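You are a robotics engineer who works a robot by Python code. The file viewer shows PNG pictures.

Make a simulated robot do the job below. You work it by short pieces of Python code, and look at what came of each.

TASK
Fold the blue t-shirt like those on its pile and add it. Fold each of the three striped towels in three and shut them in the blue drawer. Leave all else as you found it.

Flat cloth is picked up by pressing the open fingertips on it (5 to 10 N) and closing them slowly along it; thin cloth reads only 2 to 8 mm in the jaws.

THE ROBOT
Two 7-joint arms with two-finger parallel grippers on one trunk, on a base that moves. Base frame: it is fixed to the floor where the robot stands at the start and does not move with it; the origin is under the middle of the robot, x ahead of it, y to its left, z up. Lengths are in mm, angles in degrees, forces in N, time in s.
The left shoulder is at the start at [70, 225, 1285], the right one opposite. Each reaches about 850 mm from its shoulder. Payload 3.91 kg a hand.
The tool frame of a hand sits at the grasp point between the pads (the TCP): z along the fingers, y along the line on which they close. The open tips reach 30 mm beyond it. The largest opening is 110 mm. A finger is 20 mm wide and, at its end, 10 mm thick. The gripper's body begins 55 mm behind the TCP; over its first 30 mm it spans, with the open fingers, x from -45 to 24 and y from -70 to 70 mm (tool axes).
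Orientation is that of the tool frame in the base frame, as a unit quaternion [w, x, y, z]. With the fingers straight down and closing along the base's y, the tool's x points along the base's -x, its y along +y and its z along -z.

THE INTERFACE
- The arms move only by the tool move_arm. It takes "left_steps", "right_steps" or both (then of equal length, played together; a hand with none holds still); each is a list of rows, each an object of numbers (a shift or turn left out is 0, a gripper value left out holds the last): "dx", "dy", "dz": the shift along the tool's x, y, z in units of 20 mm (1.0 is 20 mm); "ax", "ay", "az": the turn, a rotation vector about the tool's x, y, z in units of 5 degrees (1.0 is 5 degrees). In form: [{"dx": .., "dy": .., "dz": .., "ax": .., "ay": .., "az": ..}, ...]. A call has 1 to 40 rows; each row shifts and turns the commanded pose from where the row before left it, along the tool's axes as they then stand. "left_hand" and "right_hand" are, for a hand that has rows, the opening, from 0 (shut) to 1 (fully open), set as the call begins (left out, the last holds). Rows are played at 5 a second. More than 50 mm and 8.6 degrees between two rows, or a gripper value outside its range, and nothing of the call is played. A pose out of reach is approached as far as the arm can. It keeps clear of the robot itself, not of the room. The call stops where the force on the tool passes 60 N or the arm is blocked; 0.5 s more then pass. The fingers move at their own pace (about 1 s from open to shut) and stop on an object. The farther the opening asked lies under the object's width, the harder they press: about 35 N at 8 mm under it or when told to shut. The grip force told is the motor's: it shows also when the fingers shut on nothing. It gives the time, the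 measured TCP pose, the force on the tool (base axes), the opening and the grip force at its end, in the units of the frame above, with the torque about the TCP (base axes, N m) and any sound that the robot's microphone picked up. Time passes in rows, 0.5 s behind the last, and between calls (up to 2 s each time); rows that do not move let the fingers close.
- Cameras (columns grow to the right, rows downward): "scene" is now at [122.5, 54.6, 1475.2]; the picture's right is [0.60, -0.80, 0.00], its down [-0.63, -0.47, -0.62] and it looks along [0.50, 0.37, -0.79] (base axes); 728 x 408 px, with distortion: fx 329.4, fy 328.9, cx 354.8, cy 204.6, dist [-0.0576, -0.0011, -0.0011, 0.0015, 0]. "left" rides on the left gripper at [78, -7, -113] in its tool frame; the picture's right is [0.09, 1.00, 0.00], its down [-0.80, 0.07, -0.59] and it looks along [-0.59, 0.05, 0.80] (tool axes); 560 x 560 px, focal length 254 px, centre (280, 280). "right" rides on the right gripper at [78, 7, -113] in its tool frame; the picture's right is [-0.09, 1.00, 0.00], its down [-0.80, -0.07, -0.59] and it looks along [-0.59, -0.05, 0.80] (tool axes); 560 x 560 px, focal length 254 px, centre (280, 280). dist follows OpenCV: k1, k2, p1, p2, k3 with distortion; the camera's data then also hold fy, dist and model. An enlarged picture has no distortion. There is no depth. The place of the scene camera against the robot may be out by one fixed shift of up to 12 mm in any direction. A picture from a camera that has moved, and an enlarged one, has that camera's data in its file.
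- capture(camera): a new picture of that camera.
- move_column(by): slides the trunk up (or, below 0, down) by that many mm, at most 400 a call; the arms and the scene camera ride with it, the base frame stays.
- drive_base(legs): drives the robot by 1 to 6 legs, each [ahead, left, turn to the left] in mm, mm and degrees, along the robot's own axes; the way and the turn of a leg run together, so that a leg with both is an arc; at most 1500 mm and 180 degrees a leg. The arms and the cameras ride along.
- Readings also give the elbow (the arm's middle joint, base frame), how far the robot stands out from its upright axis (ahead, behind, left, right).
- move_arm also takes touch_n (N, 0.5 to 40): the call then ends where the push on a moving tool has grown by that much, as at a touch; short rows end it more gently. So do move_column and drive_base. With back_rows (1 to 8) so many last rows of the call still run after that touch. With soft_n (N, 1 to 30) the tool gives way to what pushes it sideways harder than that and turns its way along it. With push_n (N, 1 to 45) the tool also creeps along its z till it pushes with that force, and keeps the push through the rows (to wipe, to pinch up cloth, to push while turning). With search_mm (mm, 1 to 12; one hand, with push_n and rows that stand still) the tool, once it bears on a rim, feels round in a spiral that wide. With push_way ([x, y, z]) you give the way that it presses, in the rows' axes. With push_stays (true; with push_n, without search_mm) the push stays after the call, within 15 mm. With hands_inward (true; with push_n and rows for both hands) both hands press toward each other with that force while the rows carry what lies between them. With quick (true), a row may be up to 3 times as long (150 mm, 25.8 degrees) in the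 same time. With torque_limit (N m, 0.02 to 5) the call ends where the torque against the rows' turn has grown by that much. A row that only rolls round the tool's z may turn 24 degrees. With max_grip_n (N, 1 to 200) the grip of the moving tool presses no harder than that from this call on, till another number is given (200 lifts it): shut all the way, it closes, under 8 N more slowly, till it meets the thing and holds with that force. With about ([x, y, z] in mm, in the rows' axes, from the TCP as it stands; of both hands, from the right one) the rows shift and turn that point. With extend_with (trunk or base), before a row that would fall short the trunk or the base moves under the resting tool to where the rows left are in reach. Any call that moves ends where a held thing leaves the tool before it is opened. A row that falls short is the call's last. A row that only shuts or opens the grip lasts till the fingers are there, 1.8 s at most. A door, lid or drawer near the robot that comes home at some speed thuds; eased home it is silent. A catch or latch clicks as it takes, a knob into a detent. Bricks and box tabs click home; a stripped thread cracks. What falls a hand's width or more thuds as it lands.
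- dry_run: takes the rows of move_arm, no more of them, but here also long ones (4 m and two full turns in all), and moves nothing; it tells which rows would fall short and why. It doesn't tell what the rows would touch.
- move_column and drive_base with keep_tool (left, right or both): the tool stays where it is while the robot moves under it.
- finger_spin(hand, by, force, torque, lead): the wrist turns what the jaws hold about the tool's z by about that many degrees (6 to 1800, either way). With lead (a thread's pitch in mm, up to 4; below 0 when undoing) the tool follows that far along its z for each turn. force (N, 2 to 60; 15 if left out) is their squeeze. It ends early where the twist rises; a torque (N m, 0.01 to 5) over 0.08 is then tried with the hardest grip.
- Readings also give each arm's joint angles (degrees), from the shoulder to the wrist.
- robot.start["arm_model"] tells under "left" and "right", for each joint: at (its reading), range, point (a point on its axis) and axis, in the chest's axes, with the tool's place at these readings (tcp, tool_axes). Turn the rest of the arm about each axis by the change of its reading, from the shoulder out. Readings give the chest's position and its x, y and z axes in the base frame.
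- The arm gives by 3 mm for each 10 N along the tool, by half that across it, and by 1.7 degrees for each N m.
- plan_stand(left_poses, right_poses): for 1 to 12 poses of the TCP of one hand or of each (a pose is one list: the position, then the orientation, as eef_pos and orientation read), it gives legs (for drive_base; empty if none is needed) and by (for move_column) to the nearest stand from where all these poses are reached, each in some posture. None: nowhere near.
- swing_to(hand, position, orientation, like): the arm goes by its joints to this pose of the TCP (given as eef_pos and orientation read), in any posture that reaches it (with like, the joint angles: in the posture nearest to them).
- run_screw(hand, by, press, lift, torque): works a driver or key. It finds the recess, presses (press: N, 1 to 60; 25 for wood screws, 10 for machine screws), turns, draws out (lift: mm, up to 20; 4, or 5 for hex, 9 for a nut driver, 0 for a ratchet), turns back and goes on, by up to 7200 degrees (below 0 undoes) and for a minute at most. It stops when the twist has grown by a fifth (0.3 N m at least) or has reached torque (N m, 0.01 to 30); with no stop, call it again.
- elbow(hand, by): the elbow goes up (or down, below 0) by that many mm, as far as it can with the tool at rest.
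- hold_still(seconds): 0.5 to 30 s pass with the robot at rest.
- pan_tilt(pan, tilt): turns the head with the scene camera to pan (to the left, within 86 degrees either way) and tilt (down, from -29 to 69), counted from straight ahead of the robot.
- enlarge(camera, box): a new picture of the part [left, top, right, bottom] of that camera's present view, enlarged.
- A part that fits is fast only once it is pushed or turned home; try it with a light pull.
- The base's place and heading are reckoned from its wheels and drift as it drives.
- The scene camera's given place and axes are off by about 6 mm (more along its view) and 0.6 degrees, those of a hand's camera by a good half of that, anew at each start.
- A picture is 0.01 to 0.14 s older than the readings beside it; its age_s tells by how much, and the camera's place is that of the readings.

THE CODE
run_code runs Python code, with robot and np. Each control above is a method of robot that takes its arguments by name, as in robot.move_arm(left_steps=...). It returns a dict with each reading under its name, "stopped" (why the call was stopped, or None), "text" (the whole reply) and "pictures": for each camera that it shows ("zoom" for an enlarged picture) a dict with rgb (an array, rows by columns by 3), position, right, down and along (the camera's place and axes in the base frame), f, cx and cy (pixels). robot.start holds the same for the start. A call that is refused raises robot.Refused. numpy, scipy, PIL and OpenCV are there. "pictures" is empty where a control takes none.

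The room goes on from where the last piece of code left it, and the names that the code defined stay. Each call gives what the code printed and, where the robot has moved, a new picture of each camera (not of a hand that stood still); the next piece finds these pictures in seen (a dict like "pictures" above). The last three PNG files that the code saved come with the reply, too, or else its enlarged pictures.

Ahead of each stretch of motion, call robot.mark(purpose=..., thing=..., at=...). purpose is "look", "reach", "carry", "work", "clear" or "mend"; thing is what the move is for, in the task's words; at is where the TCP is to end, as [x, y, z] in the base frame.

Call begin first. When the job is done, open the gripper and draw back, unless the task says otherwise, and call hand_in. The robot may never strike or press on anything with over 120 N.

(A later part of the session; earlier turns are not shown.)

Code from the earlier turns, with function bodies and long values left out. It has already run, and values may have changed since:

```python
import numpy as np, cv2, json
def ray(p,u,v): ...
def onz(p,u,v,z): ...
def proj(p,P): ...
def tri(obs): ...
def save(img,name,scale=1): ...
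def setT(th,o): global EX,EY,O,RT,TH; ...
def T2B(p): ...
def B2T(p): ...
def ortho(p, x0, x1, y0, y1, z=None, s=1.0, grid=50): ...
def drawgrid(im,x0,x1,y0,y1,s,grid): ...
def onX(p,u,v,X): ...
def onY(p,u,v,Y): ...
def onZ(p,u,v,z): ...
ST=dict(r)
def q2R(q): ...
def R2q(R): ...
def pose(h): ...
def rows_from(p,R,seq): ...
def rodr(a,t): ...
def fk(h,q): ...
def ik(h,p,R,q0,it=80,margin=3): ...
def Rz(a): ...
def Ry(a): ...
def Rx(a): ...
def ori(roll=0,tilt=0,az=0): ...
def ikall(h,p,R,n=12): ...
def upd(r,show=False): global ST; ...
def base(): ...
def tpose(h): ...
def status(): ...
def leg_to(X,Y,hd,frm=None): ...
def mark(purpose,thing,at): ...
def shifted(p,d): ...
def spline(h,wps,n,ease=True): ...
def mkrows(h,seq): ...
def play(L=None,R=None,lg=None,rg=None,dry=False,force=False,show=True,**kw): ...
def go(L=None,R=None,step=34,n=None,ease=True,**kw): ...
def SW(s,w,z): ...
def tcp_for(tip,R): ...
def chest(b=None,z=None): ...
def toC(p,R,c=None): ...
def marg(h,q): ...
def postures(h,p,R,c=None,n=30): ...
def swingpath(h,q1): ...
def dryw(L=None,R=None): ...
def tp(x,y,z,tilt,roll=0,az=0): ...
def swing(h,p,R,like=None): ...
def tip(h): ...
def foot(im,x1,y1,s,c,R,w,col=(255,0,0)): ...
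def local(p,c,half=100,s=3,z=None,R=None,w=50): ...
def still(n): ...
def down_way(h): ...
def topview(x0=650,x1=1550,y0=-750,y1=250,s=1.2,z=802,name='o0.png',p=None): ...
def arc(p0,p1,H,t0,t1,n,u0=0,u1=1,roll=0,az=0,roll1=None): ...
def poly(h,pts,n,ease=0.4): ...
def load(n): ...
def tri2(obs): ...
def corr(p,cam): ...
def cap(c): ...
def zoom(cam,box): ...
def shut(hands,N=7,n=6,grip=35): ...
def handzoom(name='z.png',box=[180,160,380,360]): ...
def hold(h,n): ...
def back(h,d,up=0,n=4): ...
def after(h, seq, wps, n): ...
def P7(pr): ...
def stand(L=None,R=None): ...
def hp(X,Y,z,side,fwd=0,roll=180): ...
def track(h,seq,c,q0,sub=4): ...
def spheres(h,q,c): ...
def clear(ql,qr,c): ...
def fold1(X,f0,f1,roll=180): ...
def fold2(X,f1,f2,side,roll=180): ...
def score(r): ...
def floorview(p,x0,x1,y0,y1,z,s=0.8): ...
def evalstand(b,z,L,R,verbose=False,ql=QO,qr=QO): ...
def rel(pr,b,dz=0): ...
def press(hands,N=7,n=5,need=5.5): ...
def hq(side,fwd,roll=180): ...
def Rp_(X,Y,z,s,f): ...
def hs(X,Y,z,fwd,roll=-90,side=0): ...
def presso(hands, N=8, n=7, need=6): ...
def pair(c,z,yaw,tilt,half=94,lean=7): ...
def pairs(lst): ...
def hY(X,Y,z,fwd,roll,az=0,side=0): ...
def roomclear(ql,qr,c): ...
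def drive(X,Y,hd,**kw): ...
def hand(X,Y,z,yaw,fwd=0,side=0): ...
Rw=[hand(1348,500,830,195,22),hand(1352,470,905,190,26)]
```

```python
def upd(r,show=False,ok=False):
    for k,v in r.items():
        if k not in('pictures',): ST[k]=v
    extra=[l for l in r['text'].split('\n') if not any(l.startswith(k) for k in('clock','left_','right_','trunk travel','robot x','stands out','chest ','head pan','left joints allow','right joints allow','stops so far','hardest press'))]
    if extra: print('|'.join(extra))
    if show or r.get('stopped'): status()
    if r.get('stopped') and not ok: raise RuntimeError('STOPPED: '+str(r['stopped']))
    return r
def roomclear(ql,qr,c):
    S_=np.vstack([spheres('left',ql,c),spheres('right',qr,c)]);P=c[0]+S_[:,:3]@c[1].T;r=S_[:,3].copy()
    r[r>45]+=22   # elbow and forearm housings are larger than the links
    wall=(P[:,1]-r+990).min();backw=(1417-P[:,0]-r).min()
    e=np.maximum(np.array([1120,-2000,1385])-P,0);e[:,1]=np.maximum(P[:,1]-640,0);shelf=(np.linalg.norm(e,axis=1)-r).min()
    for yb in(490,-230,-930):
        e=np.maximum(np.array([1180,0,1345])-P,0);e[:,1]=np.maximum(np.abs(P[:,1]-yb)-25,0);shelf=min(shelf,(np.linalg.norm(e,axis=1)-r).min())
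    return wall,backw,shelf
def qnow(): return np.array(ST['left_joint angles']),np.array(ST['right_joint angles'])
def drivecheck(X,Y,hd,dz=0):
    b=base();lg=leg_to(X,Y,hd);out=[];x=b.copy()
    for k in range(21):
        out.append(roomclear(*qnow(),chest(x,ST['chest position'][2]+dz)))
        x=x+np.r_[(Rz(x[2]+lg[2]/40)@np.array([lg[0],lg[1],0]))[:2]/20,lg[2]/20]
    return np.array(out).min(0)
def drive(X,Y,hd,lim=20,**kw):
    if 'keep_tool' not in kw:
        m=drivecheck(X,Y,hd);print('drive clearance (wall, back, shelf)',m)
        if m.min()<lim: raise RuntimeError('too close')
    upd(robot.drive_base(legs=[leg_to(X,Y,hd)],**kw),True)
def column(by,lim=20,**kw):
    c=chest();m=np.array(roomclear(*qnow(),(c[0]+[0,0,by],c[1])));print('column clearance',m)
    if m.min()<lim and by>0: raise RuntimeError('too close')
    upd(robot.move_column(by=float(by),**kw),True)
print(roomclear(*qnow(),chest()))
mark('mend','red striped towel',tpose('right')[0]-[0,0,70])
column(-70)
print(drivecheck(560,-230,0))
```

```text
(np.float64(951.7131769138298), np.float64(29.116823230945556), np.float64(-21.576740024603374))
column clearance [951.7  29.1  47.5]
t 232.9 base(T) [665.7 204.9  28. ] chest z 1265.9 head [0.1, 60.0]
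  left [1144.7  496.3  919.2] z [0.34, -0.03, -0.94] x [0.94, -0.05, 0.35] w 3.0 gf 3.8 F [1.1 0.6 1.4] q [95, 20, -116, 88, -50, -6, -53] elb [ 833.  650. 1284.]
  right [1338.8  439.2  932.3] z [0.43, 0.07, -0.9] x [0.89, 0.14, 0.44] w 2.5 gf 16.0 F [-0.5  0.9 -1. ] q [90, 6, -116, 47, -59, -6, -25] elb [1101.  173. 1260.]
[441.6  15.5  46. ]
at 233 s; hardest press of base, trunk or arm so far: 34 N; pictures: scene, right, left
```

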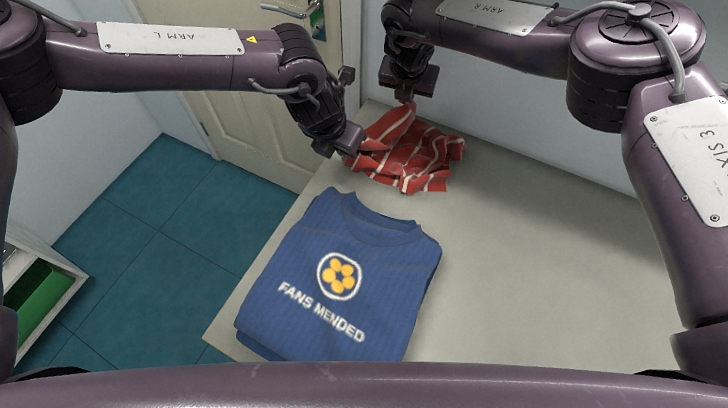

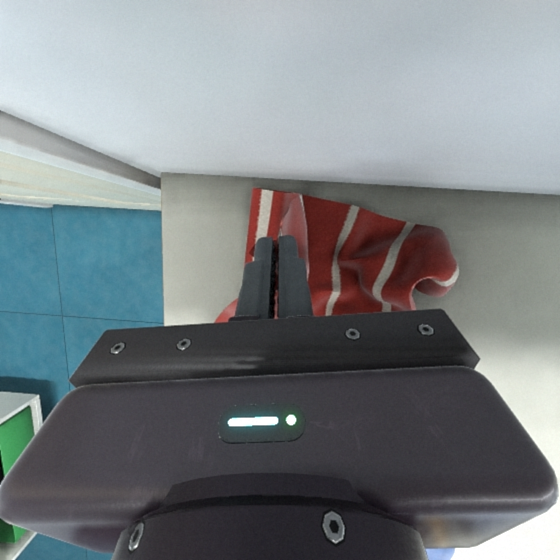

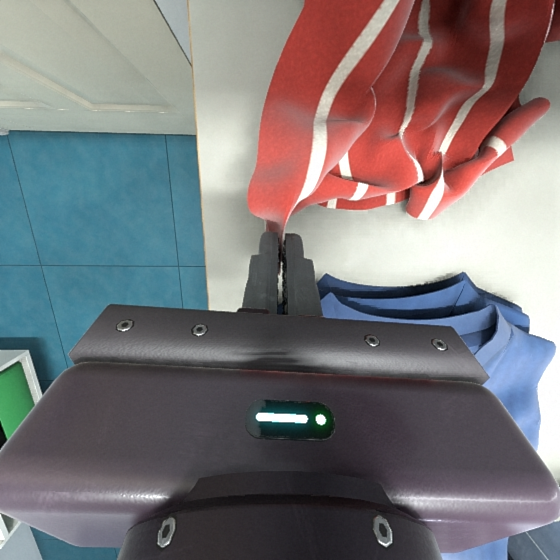

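```python
def pathcheck(L,R,lim=15):
    ql,qr=qnow();c=chest();n=len(L if L is not None else R)
    a=track('left',L[::2]+[L[-1]],c,ql,1) if L is not None else None;b=track('right',R[::2]+[R[-1]],c,qr,1) if R is not None else None
    m=np.array([roomclear(a[i][0] if a else ql,b[i][0] if b else qr,c) for i in range(len(a or b))]).min(0)
    if m.min()<80: print('path clearance (wall, back, shelf)',m)
    if m.min()<lim: raise RuntimeError('too close to the room')
_play=play
def play(L=None,R=None,lim=15,**kw):
    pathcheck(L,R,lim);return _play(L,R,**kw)
Lw=[hand(1165,470,935,176,22)];Rw=[hand(1320,380,940,180,32)]
mark('carry','red striped towel',Lw[0][0])
go(Lw,Rw,n=6)
drive(560,-230,0)
upd(robot.pan_tilt(pan=0,tilt=52))
P4=topview(650,1480,-800,650,s=1)
```

```text
path clearance (wall, back, shelf) [951.3  34.8  50.1]
t 235.0 base(T) [665.7 204.9  28. ] chest z 1266.0 head [0.1, 60.0]
  left [1154.4  470.4  962.3] z [0.37, -0.02, -0.93] x [0.92, -0.07, 0.38] w 3.0 gf 4.2 F [ 1.5  0.3 -0.1] q [99, 18, -112, 90, -54, -6, -50] elb [ 839.  642. 1303.]
  right [1303.7  379.1  964.8] z [0.53, 0.0, -0.85] x [0.85, -0.0, 0.53] w 2.5 gf 15.4 F [-2.4  0.4 -1.8] q [96, 18, -113, 75, -68, -21, -5] elb [1122.  108. 1289.]
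drive clearance (wall, back, shelf) [374.6  74.   15.7]
Traceback (most recent call last):
  File "code89", line 14, in <module>
    drive(560,-230,0)
    ~~~~~^^^^^^^^^^^^
  File "code88", line 28, in drive
    if m.min()<lim: raise RuntimeError('too close')
                    ^^^^^^^^^^^^^^^^^^^^^^^^^^^^^^^
RuntimeError: too close
at 235 s; hardest press of base, trunk or arm so far: 34 N; pictures: scene, right, left
```

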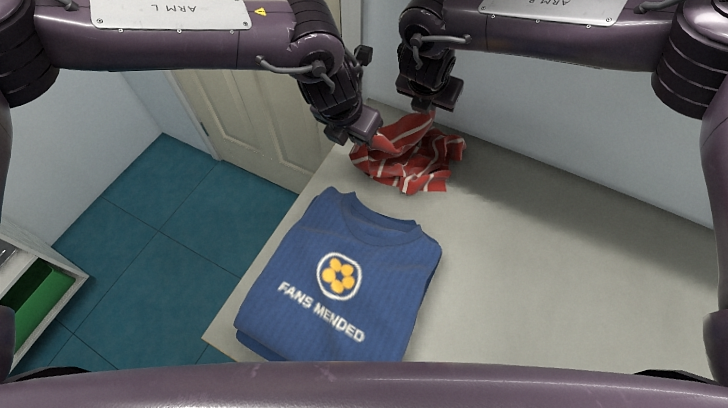

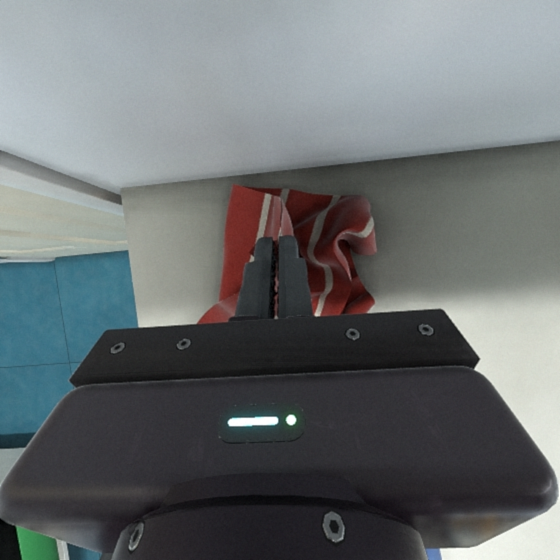

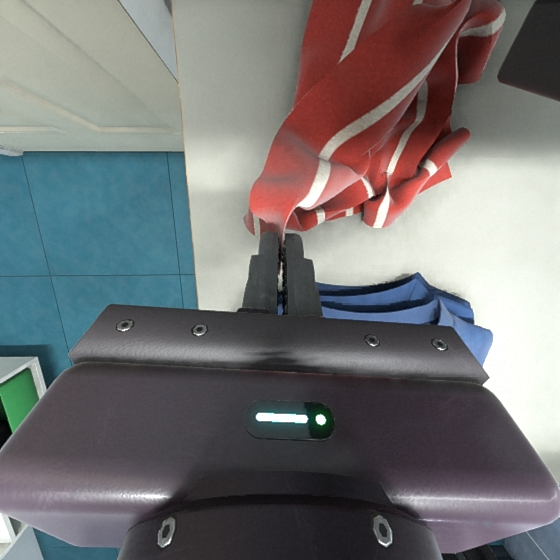

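```python
mark('carry','red striped towel',[1120,-225,940])
column(-25)
drive(560,-230,0)
upd(robot.pan_tilt(pan=0,tilt=52))
P4=topview(650,1480,-800,650,s=1)
```

```text
column clearance [951.   80.2  42.6]
t 236.3 base(T) [665.7 204.9  28. ] chest z 1238.8 head [0.1, 60.0]
  left [1154.   470.2  938.1] z [0.37, -0.02, -0.93] x [0.92, -0.07, 0.38] w 3.0 gf 3.0 F [1.8 0.7 1.9] q [99, 18, -112, 91, -54, -6, -50] elb [ 839.  642. 1279.]
  right [1303.8  379.   940.8] z [0.53, 0.0, -0.85] x [0.85, -0.0, 0.53] w 2.5 gf 15.6 F [-1.4  0.1 -0.8] q [97, 18, -114, 75, -68, -20, -5] elb [1122.  110. 1267.]
drive clearance (wall, back, shelf) [376.   73.   38.1]
t 239.7 base(T) [ 558.6 -212.3    0.2] chest z 1238.8 head [0.1, 60.0]
  left [1115.3 -215.4  937.4] z [0.32, -0.2, -0.93] x [0.79, -0.49, 0.38] w 2.9 gf 3.7 F [4.  0.9 3.1] q [99, 18, -112, 91, -54, -6, -50] elb [ 917.   85. 1278.]
  right [1205.2 -365.6  940.2] z [0.47, -0.25, -0.85] x [0.75, -0.4, 0.53] w 2.5 gf 15.6 F [-1.6  2.1 -1. ] q [97, 18, -114, 75, -68, -20, -5] elb [ 919. -519. 1266.]
at 241 s; hardest press of base, trunk or arm so far: 34 N; pictures: scene, right, left, o0.png
```

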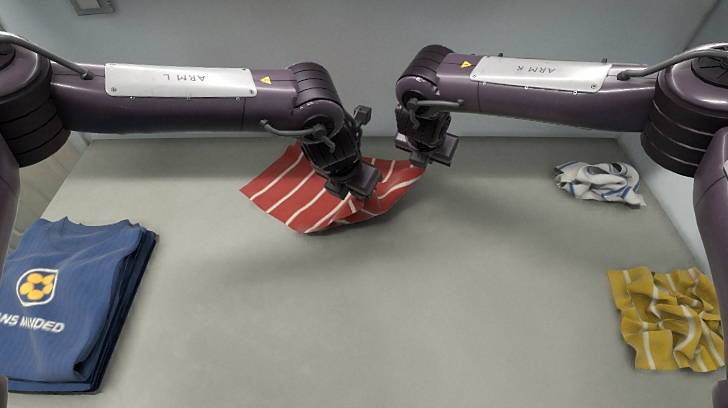

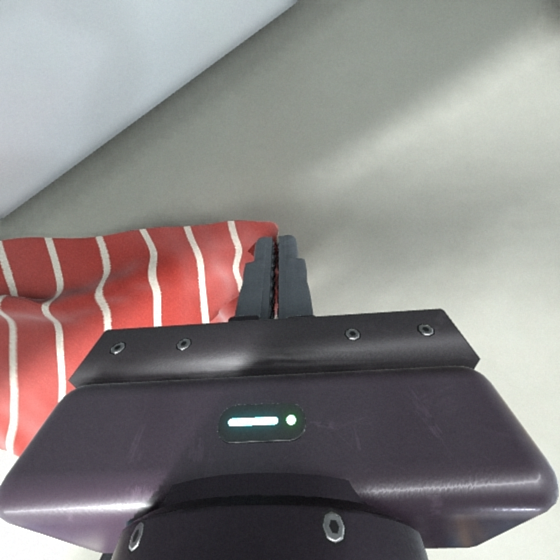

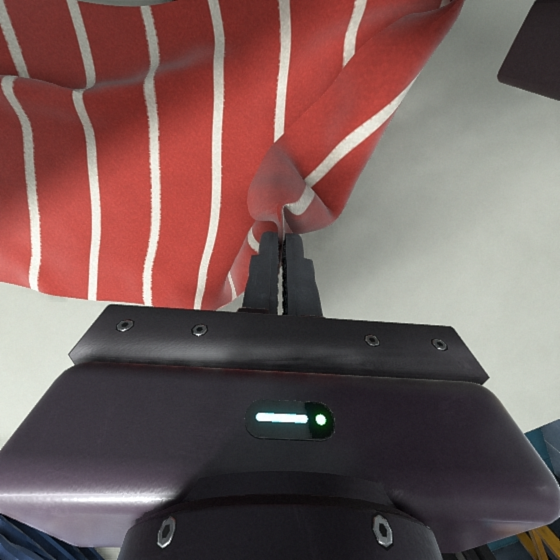

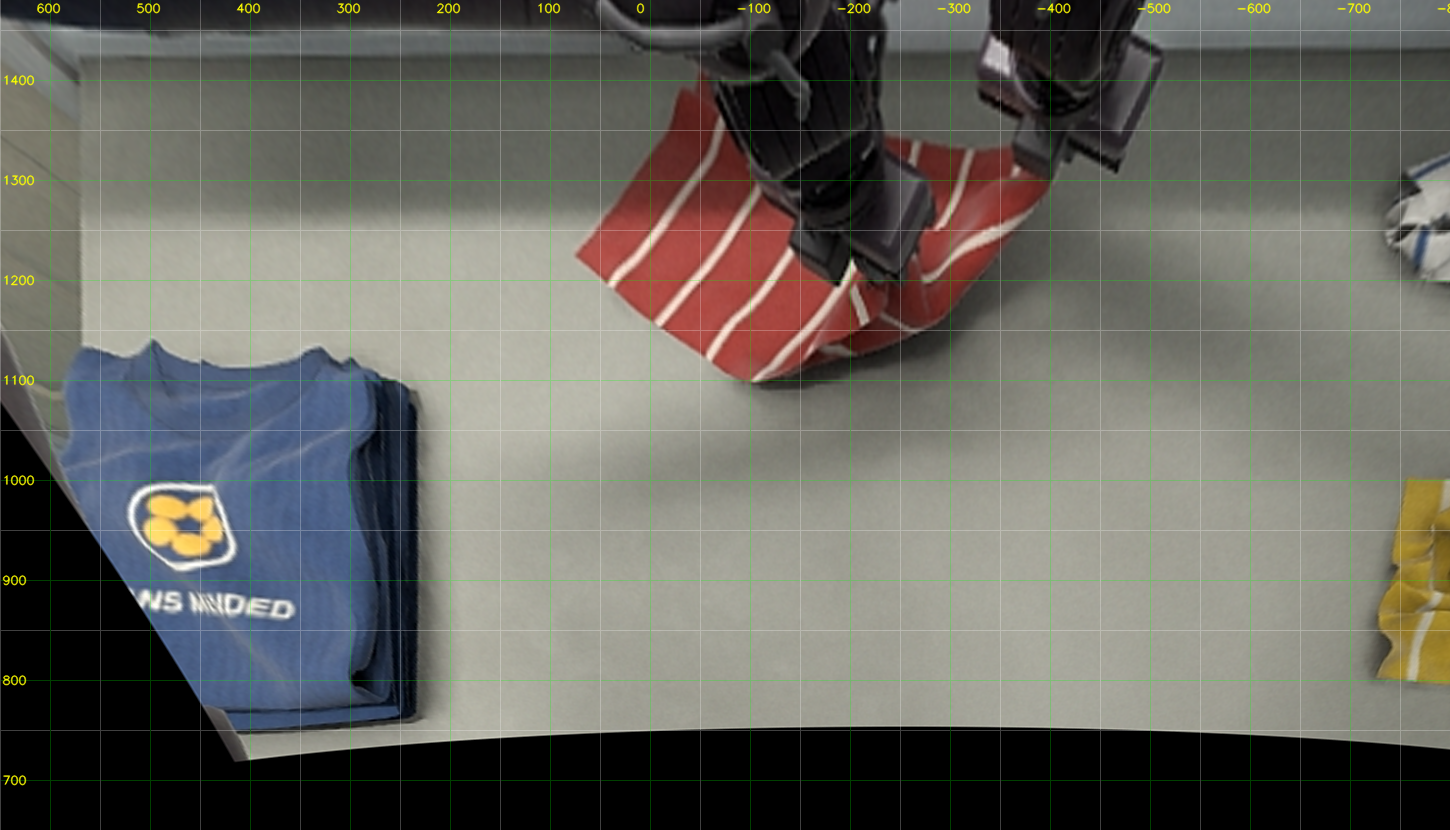

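```python
def two(X,Yc,z,tilt,half,rl=90,rr=90,yaw=0):
    out=[]
    for sg,ro in((1,rl),(-1,rr)):
        R=Rz(yaw)@ori(ro,tilt);t=np.array([X,Yc,z])+Rz(yaw)@np.array([0,sg*half,0]);out.append((tcp_for(t,R),R))
    return out
def twos(lst,**kw):
    a=[two(*x,**kw) for x in lst];return [x[0] for x in a],[x[1] for x in a]
YC=-215
Lw,Rw=twos([(1110,-260,1000,35,110),(1120,YC,1130,55,120),(1140,YC,1250,70,125),(1000,YC,1100,45,130),(850,YC,940,15,130),(975,YC,815,0,130)])
for z in(1240,1300,1360,1420):
    print(z,evalstand(base(),z,[tpose('left')]+Lw,[tpose('right')]+Rw,z==1360,*qnow()))
```

```text
1240 [29, 30, 3, 3, 16, 53, 267, 178, 46]
1300 [13, 15, 3, 3, 16, 33, 265, 178, 46]
[  82.   14. -114.   76.  -44.  -13.  -60.] 0 [  81.   14. -115.   60.  -55.  -26.  -14.] 0 [ 16. 195. 418. 178. 130.]
[  94.   23. -116.  101.  -57.  -35. -105.] 0 [ 68.  47. -85. 108. -59. -46.  46.] 0 [ 65. 200. 265. 292. 130.]
[  99.   41. -107.  121.  -62.  -53. -109.] 0 [ 73.  45. -78. 121. -68. -62.  57.] 0 [ 85. 173. 272. 309. 118.]
[ 104.   45.  -98.  125.  -67.  -59. -110.] 0 [ 79.  47. -72. 125. -72. -66.  57.] 0 [ 94. 170. 265. 294.  46.]
[ 105.   36. -113.  138.  -81.  -46.  -77.] 0 [ 106.   36. -114.  139.  -81.  -46.  104.] 0 [104.  95. 309. 424. 167.]
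[  80.   37. -116.  134.  -72.  -42.  -86.] 0 [  79.   38. -115.  134.  -73.  -43.   94.] 0 [104.  44. 300. 468. 182.]
[  68.   29. -109.   86.  -59.  -17. -125.] 0 [  66.   31. -106.   86.  -60.  -19.   54.] 0 [104. 194. 335. 349. 198.]
1360 [0, 0, 3, 3, 16, 44, 265, 178, 46]
1420 [0, 0, 4, 11, 16, 19, 238, 178, 46]
at 241 s; hardest press of base, trunk or arm so far: 34 N; pictures: none, as the robot has not moved
```

```python
Lw,Rw=twos([(1120,-245,1150,50,112),(1135,YC,1255,66,122)])
mark('carry','red striped towel',Lw[-1][0])
column(150)
go(Lw,Rw,lg=0,rg=0,max_grip_n=200,step=28)
save(zoom('scene',[220,20,520,260])['rgb'],'z1.png')
```

```text
column clearance [388.7 180.4  34.8]
t 243.6 base(T) [ 558.6 -212.3    0.2] chest z 1387.3 head [0.1, 52.0]
  left [1115.9 -214.9 1086.3] z [0.32, -0.2, -0.93] x [0.79, -0.49, 0.37] w 3.0 gf 3.8 F [1.7 0.9 3.7] q [100, 18, -113, 91, -54, -6, -49] elb [ 916.   84. 1428.]
  right [1206.5 -364.4 1089.2] z [0.47, -0.25, -0.85] x [0.75, -0.39, 0.53] w 2.5 gf 16.1 F [-2.   1.2 -2.8] q [97, 18, -114, 75, -68, -20, -5] elb [ 919. -519. 1416.]
path clearance (wall, back, shelf) [258.7 190.6  39.2]
t 248.7 base(T) [ 558.6 -212.3    0.2] chest z 1387.8 head [0.1, 52.0]
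  left [1106.5  -92.2 1268.5] z [0.91, -0.0, -0.41] x [-0.0, -1.0, 0.0] w 2.9 gf 3.6 F [ 0.9  0.2 -0.1] q [130, 32, -127, 128, -59, -48, -91] elb [ 835.  154. 1549.]
  right [1106.8 -337.7 1267.6] z [0.91, 0.0, -0.41] x [0.0, -1.0, -0.0] w 2.2 gf 15.2 F [-2.8  2.5 -2.5] q [100, 43, -94, 126, -75, -58, 77] elb [ 860. -633. 1428.]
at 250 s; hardest press of base, trunk or arm so far: 34 N; pictures: scene, right, left, z1.png
```

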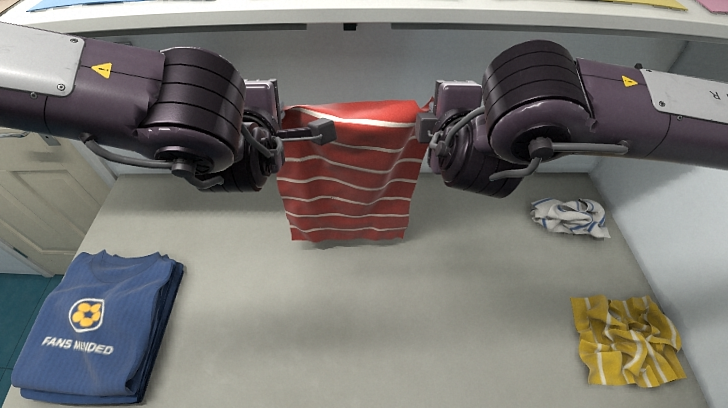

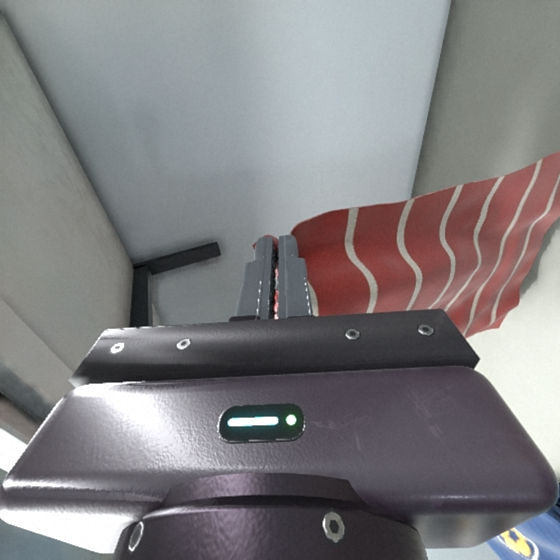

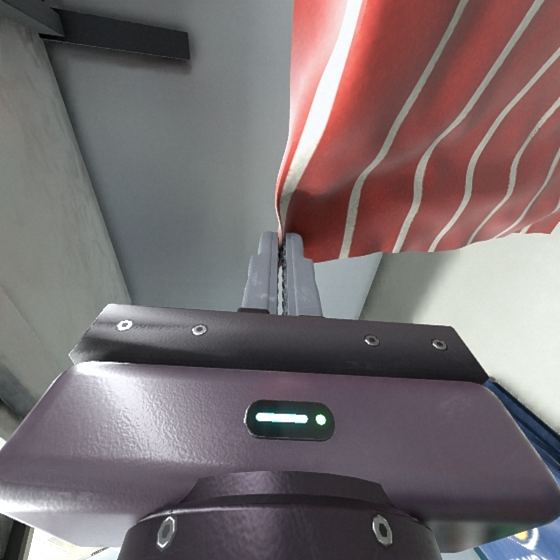

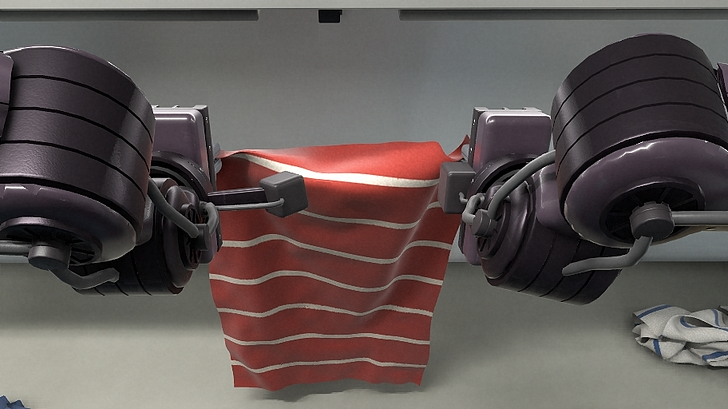

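```python
Lw,Rw=twos([(1138,YC,1255,66,134)])
go(Lw,Rw,n=3)
pS=cap('scene');pR=cap('right');pL=cap('left')
Zt=zoom('scene',[220,70,480,260]);save(Zt['rgb'],'z1.png',1.5)
```

```text
path clearance (wall, back, shelf) [262.4 295.1  36.5]
t 253.6 base(T) [ 558.6 -212.3    0.2] chest z 1388.6 head [0.1, 52.0]
  left [1110.5  -82.3 1267. ] z [0.91, -0.0, -0.41] x [-0.0, -1.0, 0.0] w 2.9 gf 3.6 F [ 0.3 -2.9  2.3] q [128, 37, -126, 128, -56, -49, -98] elb [ 832.  176. 1532.]
  right [1110.2 -347.7 1267.4] z [0.91, 0.0, -0.41] x [0.0, -1.0, -0.0] w 2.2 gf 14.9 F [-1.7  6.4 -3.2] q [100, 46, -95, 126, -70, -58, 71] elb [ 847. -646. 1427.]
at 255 s; hardest press of base, trunk or arm so far: 34 N; pictures: scene, right, left, z1.png
```

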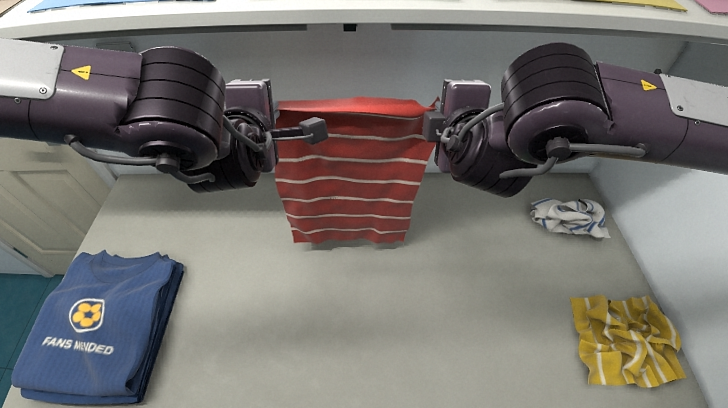

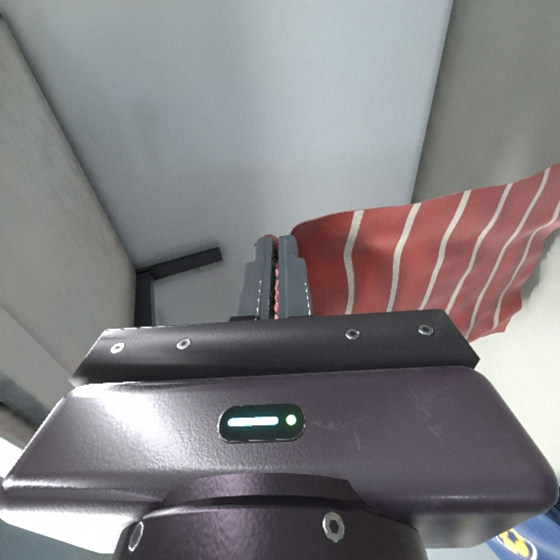

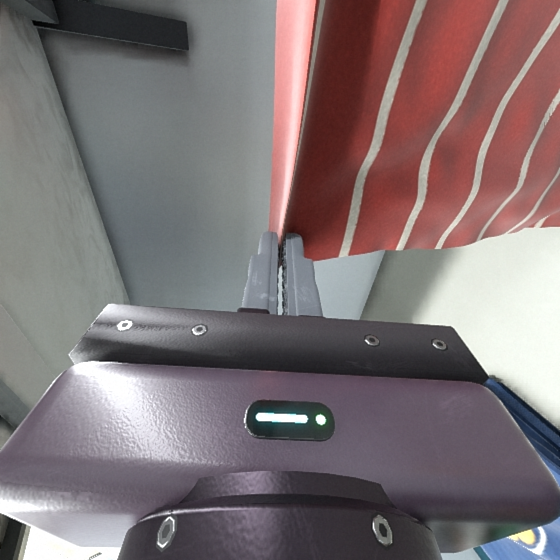

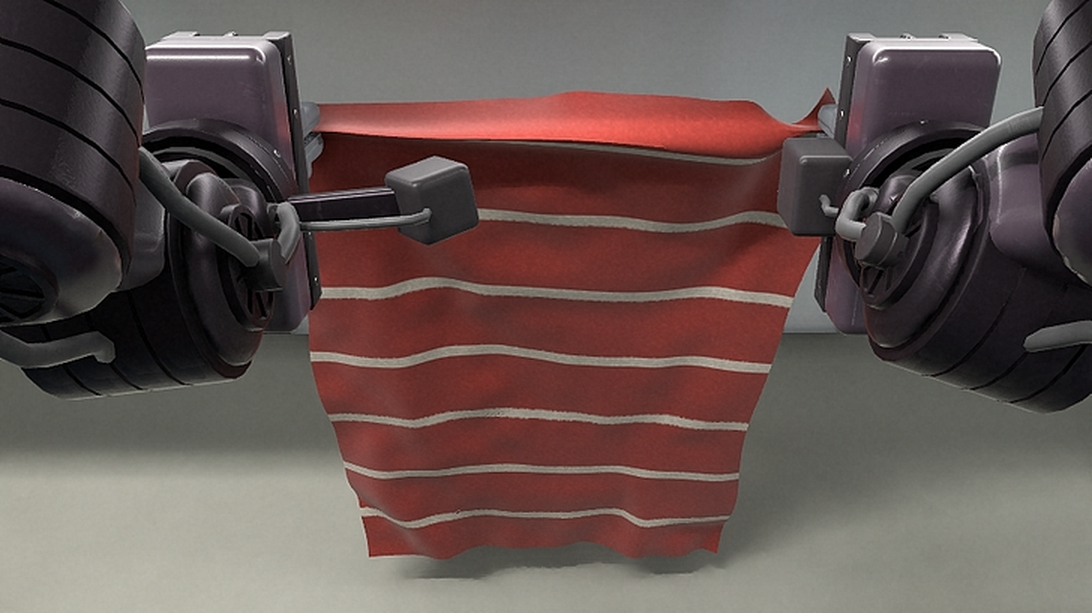

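```python
Lw,Rw=twos([(1132,YC,1228,64,130),(1095,YC,1190,58,130),(950,YC,1062,34,130),(835,YC,955,12,130)])
mark('work','red striped towel',Lw[-1][0])
go(Lw,Rw,step=24)
P4=topview(700,1300,-500,100,s=1.6)
```

```text
path clearance (wall, back, shelf) [265.7 297.5  44.4]
t 258.5 base(T) [ 558.6 -212.3    0.2] chest z 1388.8 head [0.1, 52.0]
  left [827.8 -83.1 984.4] z [0.21, 0.0, -0.98] x [0.0, -1.0, -0.0] w 2.9 gf 3.3 F [ 3.3 -0.2  2.6] q [88, 33, -127, 135, -64, -40, -84] elb [ 888.  156. 1366.]
  right [ 829.9 -346.6  983.7] z [0.21, -0.01, -0.98] x [-0.0, -1.0, 0.0] w 2.2 gf 14.5 F [-1.9  2.4 -0.5] q [88, 30, -128, 134, -64, -39, 99] elb [ 897. -579. 1369.]
at 259 s; hardest press of base, trunk or arm so far: 34 N; pictures: scene, right, left, o0.png
```

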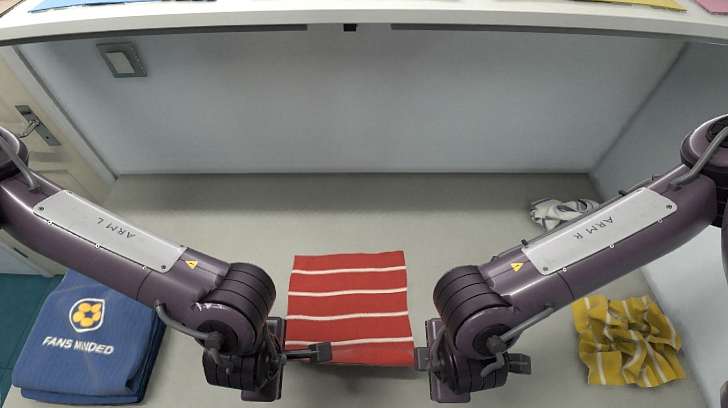

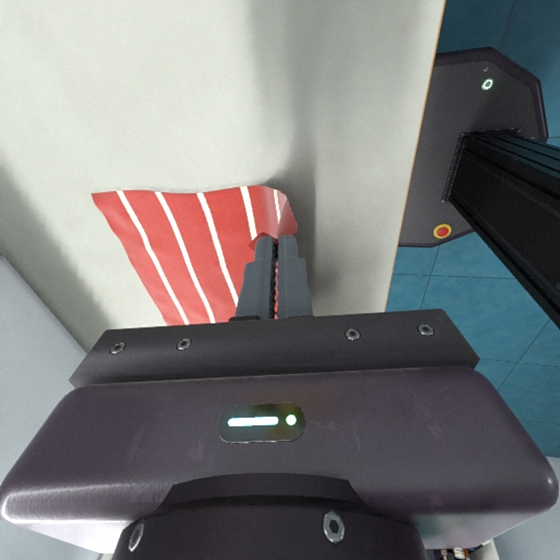

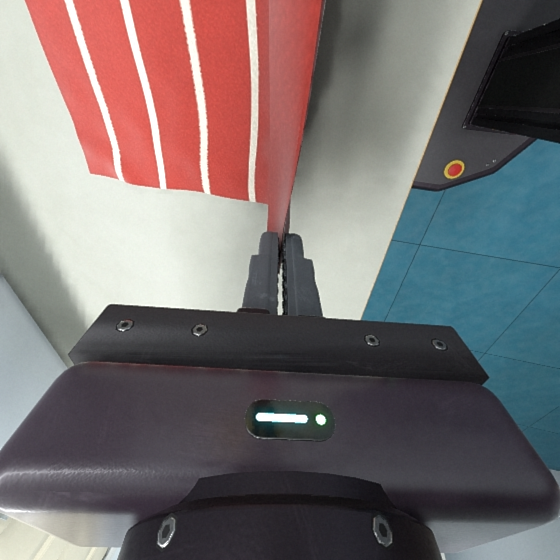

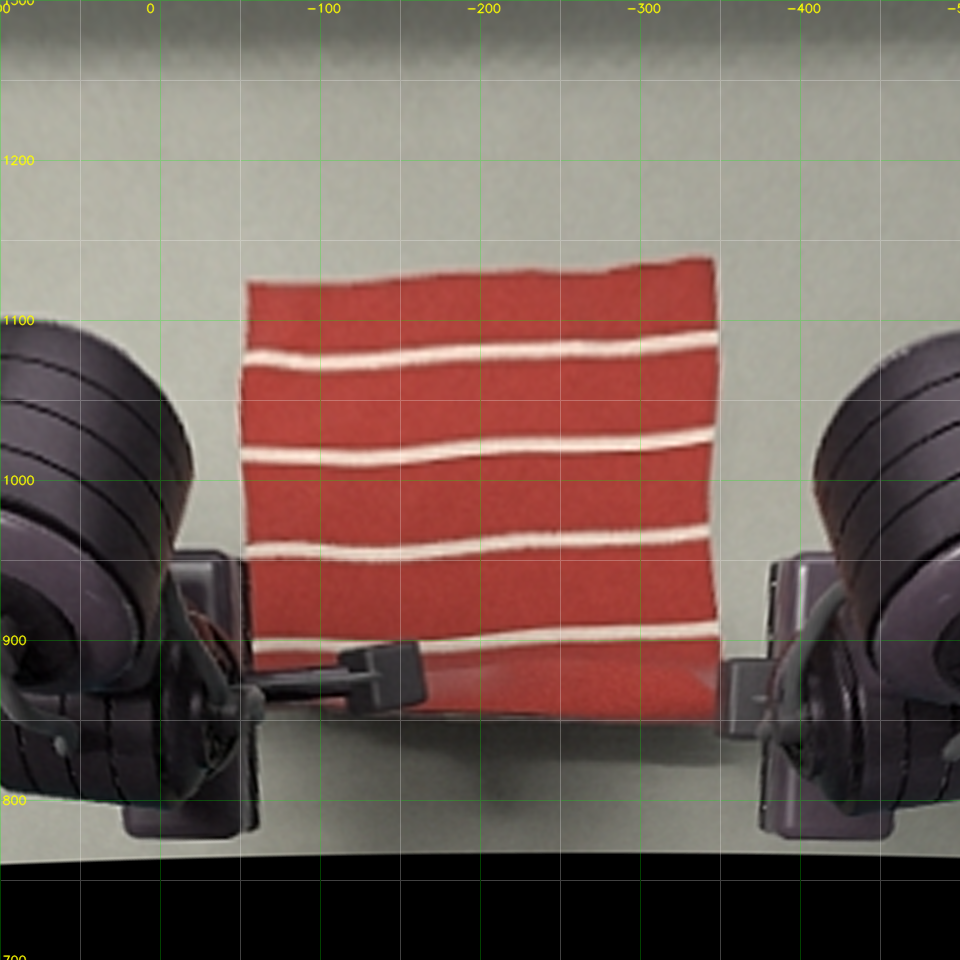

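```python
def legs(h,pts,n,ease=0.3):
    """pts: list of (tip xyz,R); fractions by length"""
    P=np.array([tip(h)]+[np.array(p[0],float) for p in pts]);d=np.r_[0,np.cumsum(np.linalg.norm(np.diff(P,axis=0),axis=1)+1e-3)];d/=d[-1]
    return poly(h,[(f,p[0],p[1]) for f,p in zip(d[1:],pts)],n,ease)
La=legs('left',[([790,-84,908],ori(90,8)),([805,-84,897],ori(90,6)),([890,-82,818],ori(90,0))],13)
Ra=legs('right',[([798,-345,915],ori(90,8)),([815,-345,908],ori(90,6)),([912,-343,818],ori(90,0))],13)
mark('work','red striped towel',La[-1][0])
play(La,Ra)
P4=topview(700,1300,-500,100,s=1.6)
```

```text
t 262.6 base(T) [ 558.6 -212.3    0.2] chest z 1388.2 head [0.1, 52.0]
  left [891.8 -81.5 848.4] z [0.0, 0.0, -1.0] x [0.0, -1.0, -0.0] w 2.9 gf 3.9 F [ 0.8 -2.8  2.3] q [73, 30, -127, 100, -47, -22, -113] elb [ 881.  142. 1298.]
  right [ 912.5 -344.1  847.7] z [0.0, -0.0, -1.0] x [0.0, -1.0, 0.0] w 2.2 gf 14.3 F [-1.2  3.1 -0.8] q [72, 28, -123, 96, -49, -21, 65] elb [ 884. -570. 1291.]
at 263 s; hardest press of base, trunk or arm so far: 34 N; pictures: scene, right, left, o0.png
```

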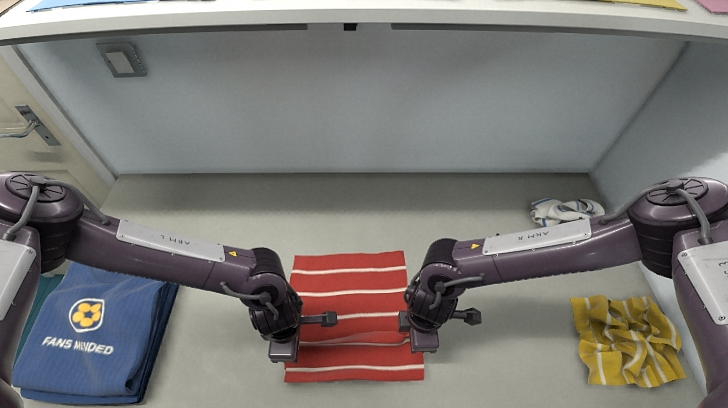

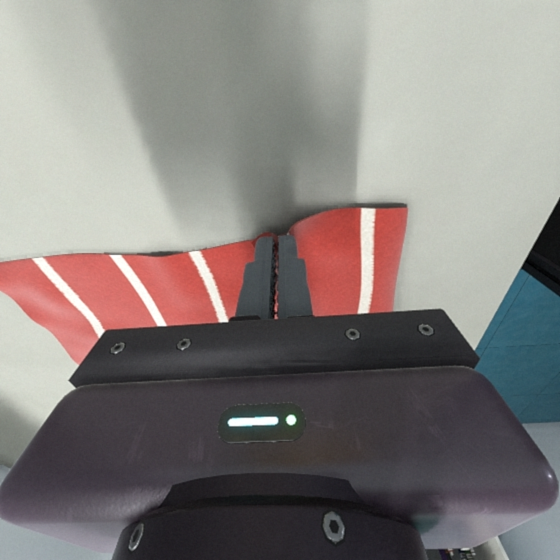

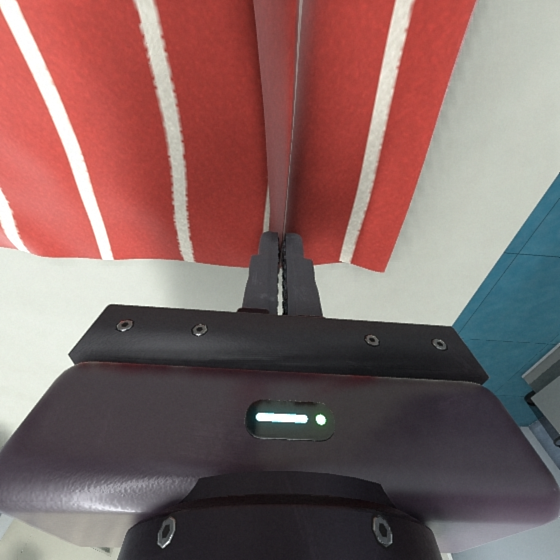

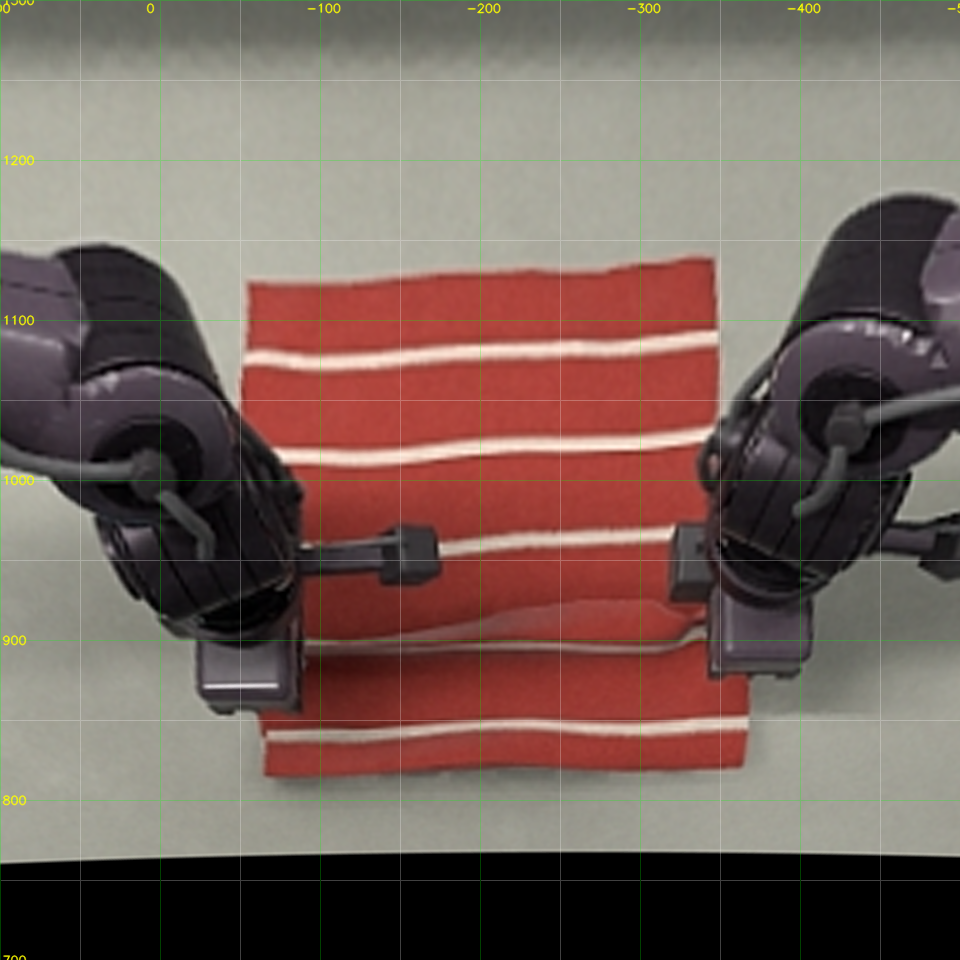

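```python
go([two(903,0,813,-12,-73)[0]],[two(941,0,813,-12,333)[1]],n=4)
def one(X,Y,z,tilt,roll=90,yaw=0):
    R=Rz(yaw)@ori(roll,tilt);return (tcp_for([X,Y,z],R),R)
La=after('left',hold('left',4),[one(955,-73,817,-8),one(1000,-72,860,0),one(1085,-72,865,0)],[4,2,3])
Ra=after('right',hold('right',4),[one(990,-333,817,-8),one(1030,-331,860,0),one(1100,-329,865,0)],[4,2,3])
mark('clear','red striped towel',La[-1][0])
play(La,Ra,lg=40/110,rg=40/110)
P4=topview(700,1300,-500,100,s=1.6)
save(np.hstack([local(cap('left'),[1100,-75,0],z=802),local(cap('right'),[1112,-328,0],z=802)]),'z.png')
```

```text
t 263.9 base(T) [ 558.6 -212.3    0.2] chest z 1388.2 head [0.1, 52.0]
  left [909.5 -73.1 842.2] z [-0.21, -0.0, -0.98] x [0.0, -1.0, 0.0] w 2.9 gf 3.6 F [ 0.4 -0.8  5.4] q [73, 26, -125, 88, -53, -4, -118] elb [ 889.  125. 1295.]
  right [ 948.  -333.   841.9] z [-0.21, 0.0, -0.98] x [0.0, -1.0, -0.0] w 2.2 gf 14.9 F [-1.4  2.8  0.8] q [71, 20, -120, 78, -57, -1, 60] elb [ 897. -531. 1284.]
t 267.8 base(T) [ 558.6 -212.3    0.2] chest z 1388.8 head [0.1, 52.0]
  left [1084.5  -71.7  894.6] z [-0.0, -0.0, -1.0] x [-0.0, -1.0, 0.0] w 39.9 gf 0.1 F [1.2 0.2 2.6] q [80, 19, -122, 68, -54, 4, -128] elb [ 912.   89. 1328.]
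  right [1099.7 -329.8  894.8] z [-0.01, 0.0, -1.0] x [0.0, -1.0, -0.0] w 40.2 gf 0.0 F [-1.1  1.   0.6] q [77, 13, -118, 60, -57, 4, 51] elb [ 917. -494. 1315.]
at 268 s; hardest press of base, trunk or arm so far: 34 N; pictures: scene, right, left, o0.png, z.png
```

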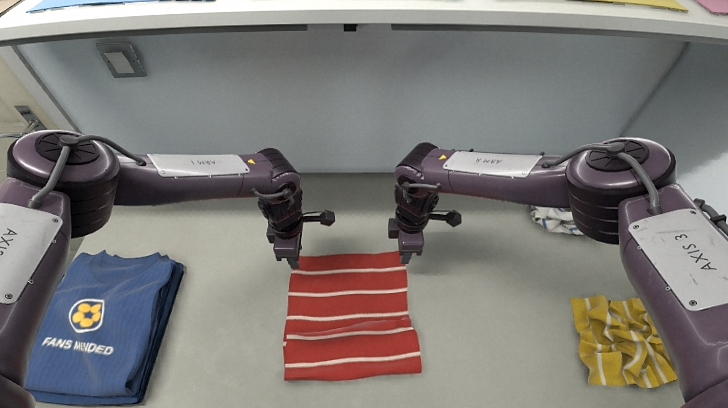

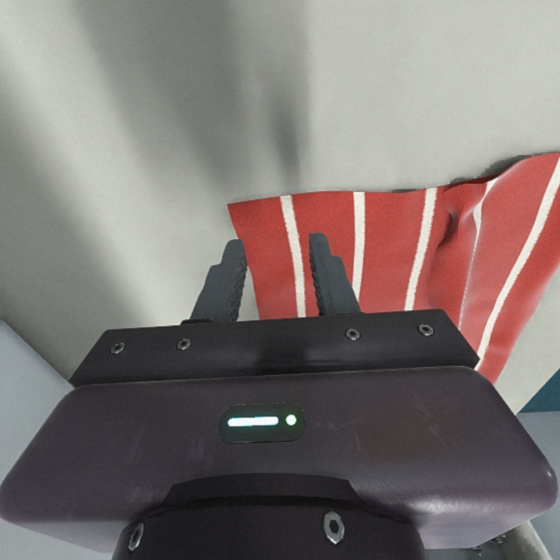

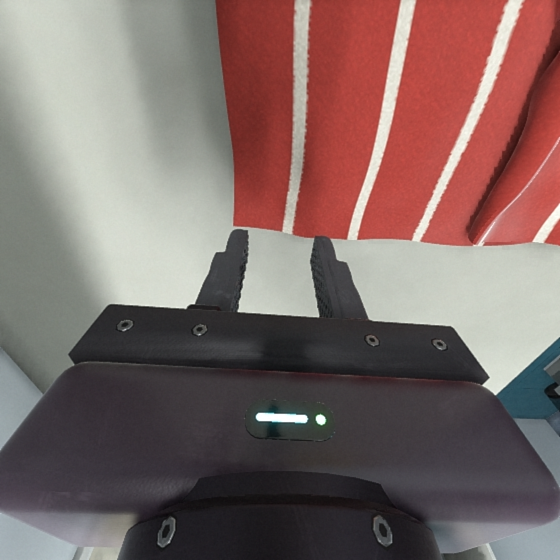

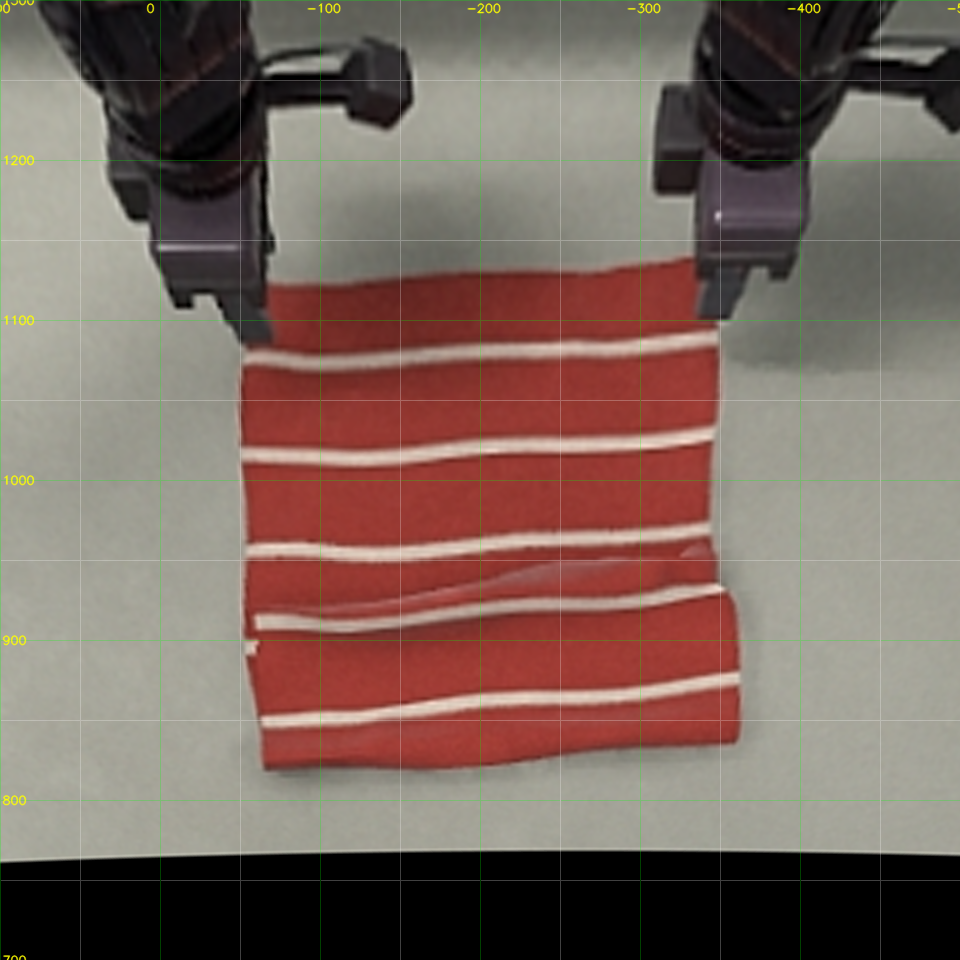

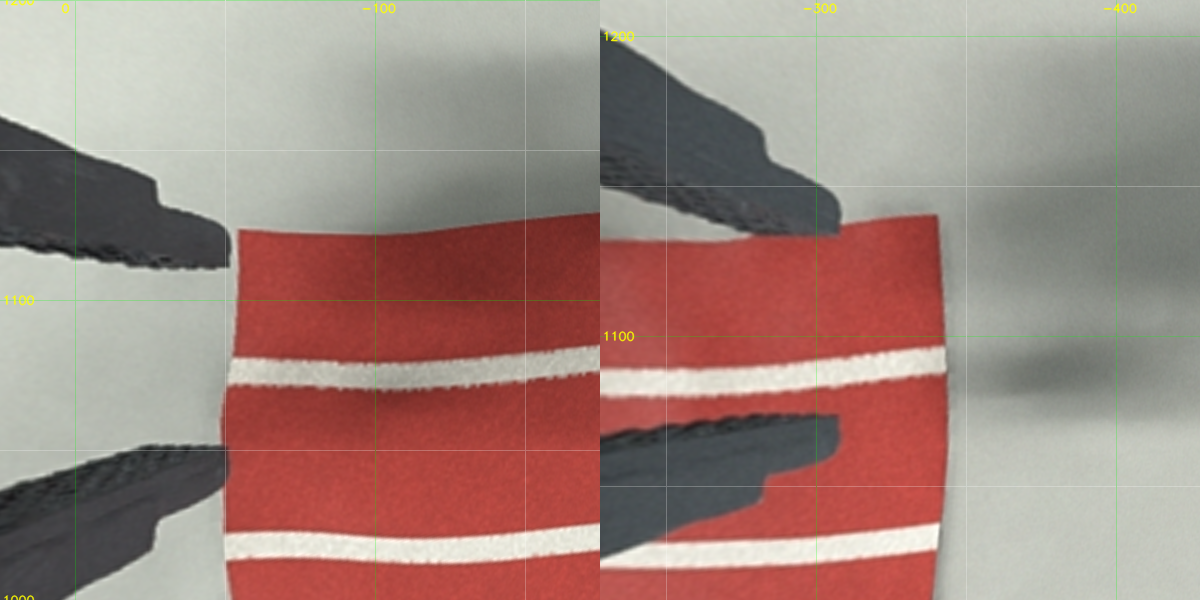

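```python
save(np.hstack([zoom('left',[420,130,560,270])['rgb'],zoom('right',[410,140,550,280])['rgb']]),'z.png',1.3)
save(zoom('scene',[275,305,430,392])['rgb'],'z1.png',1.7)
```

```text
at 268 s; hardest press of base, trunk or arm so far: 34 N; pictures: z.png, z1.png
```

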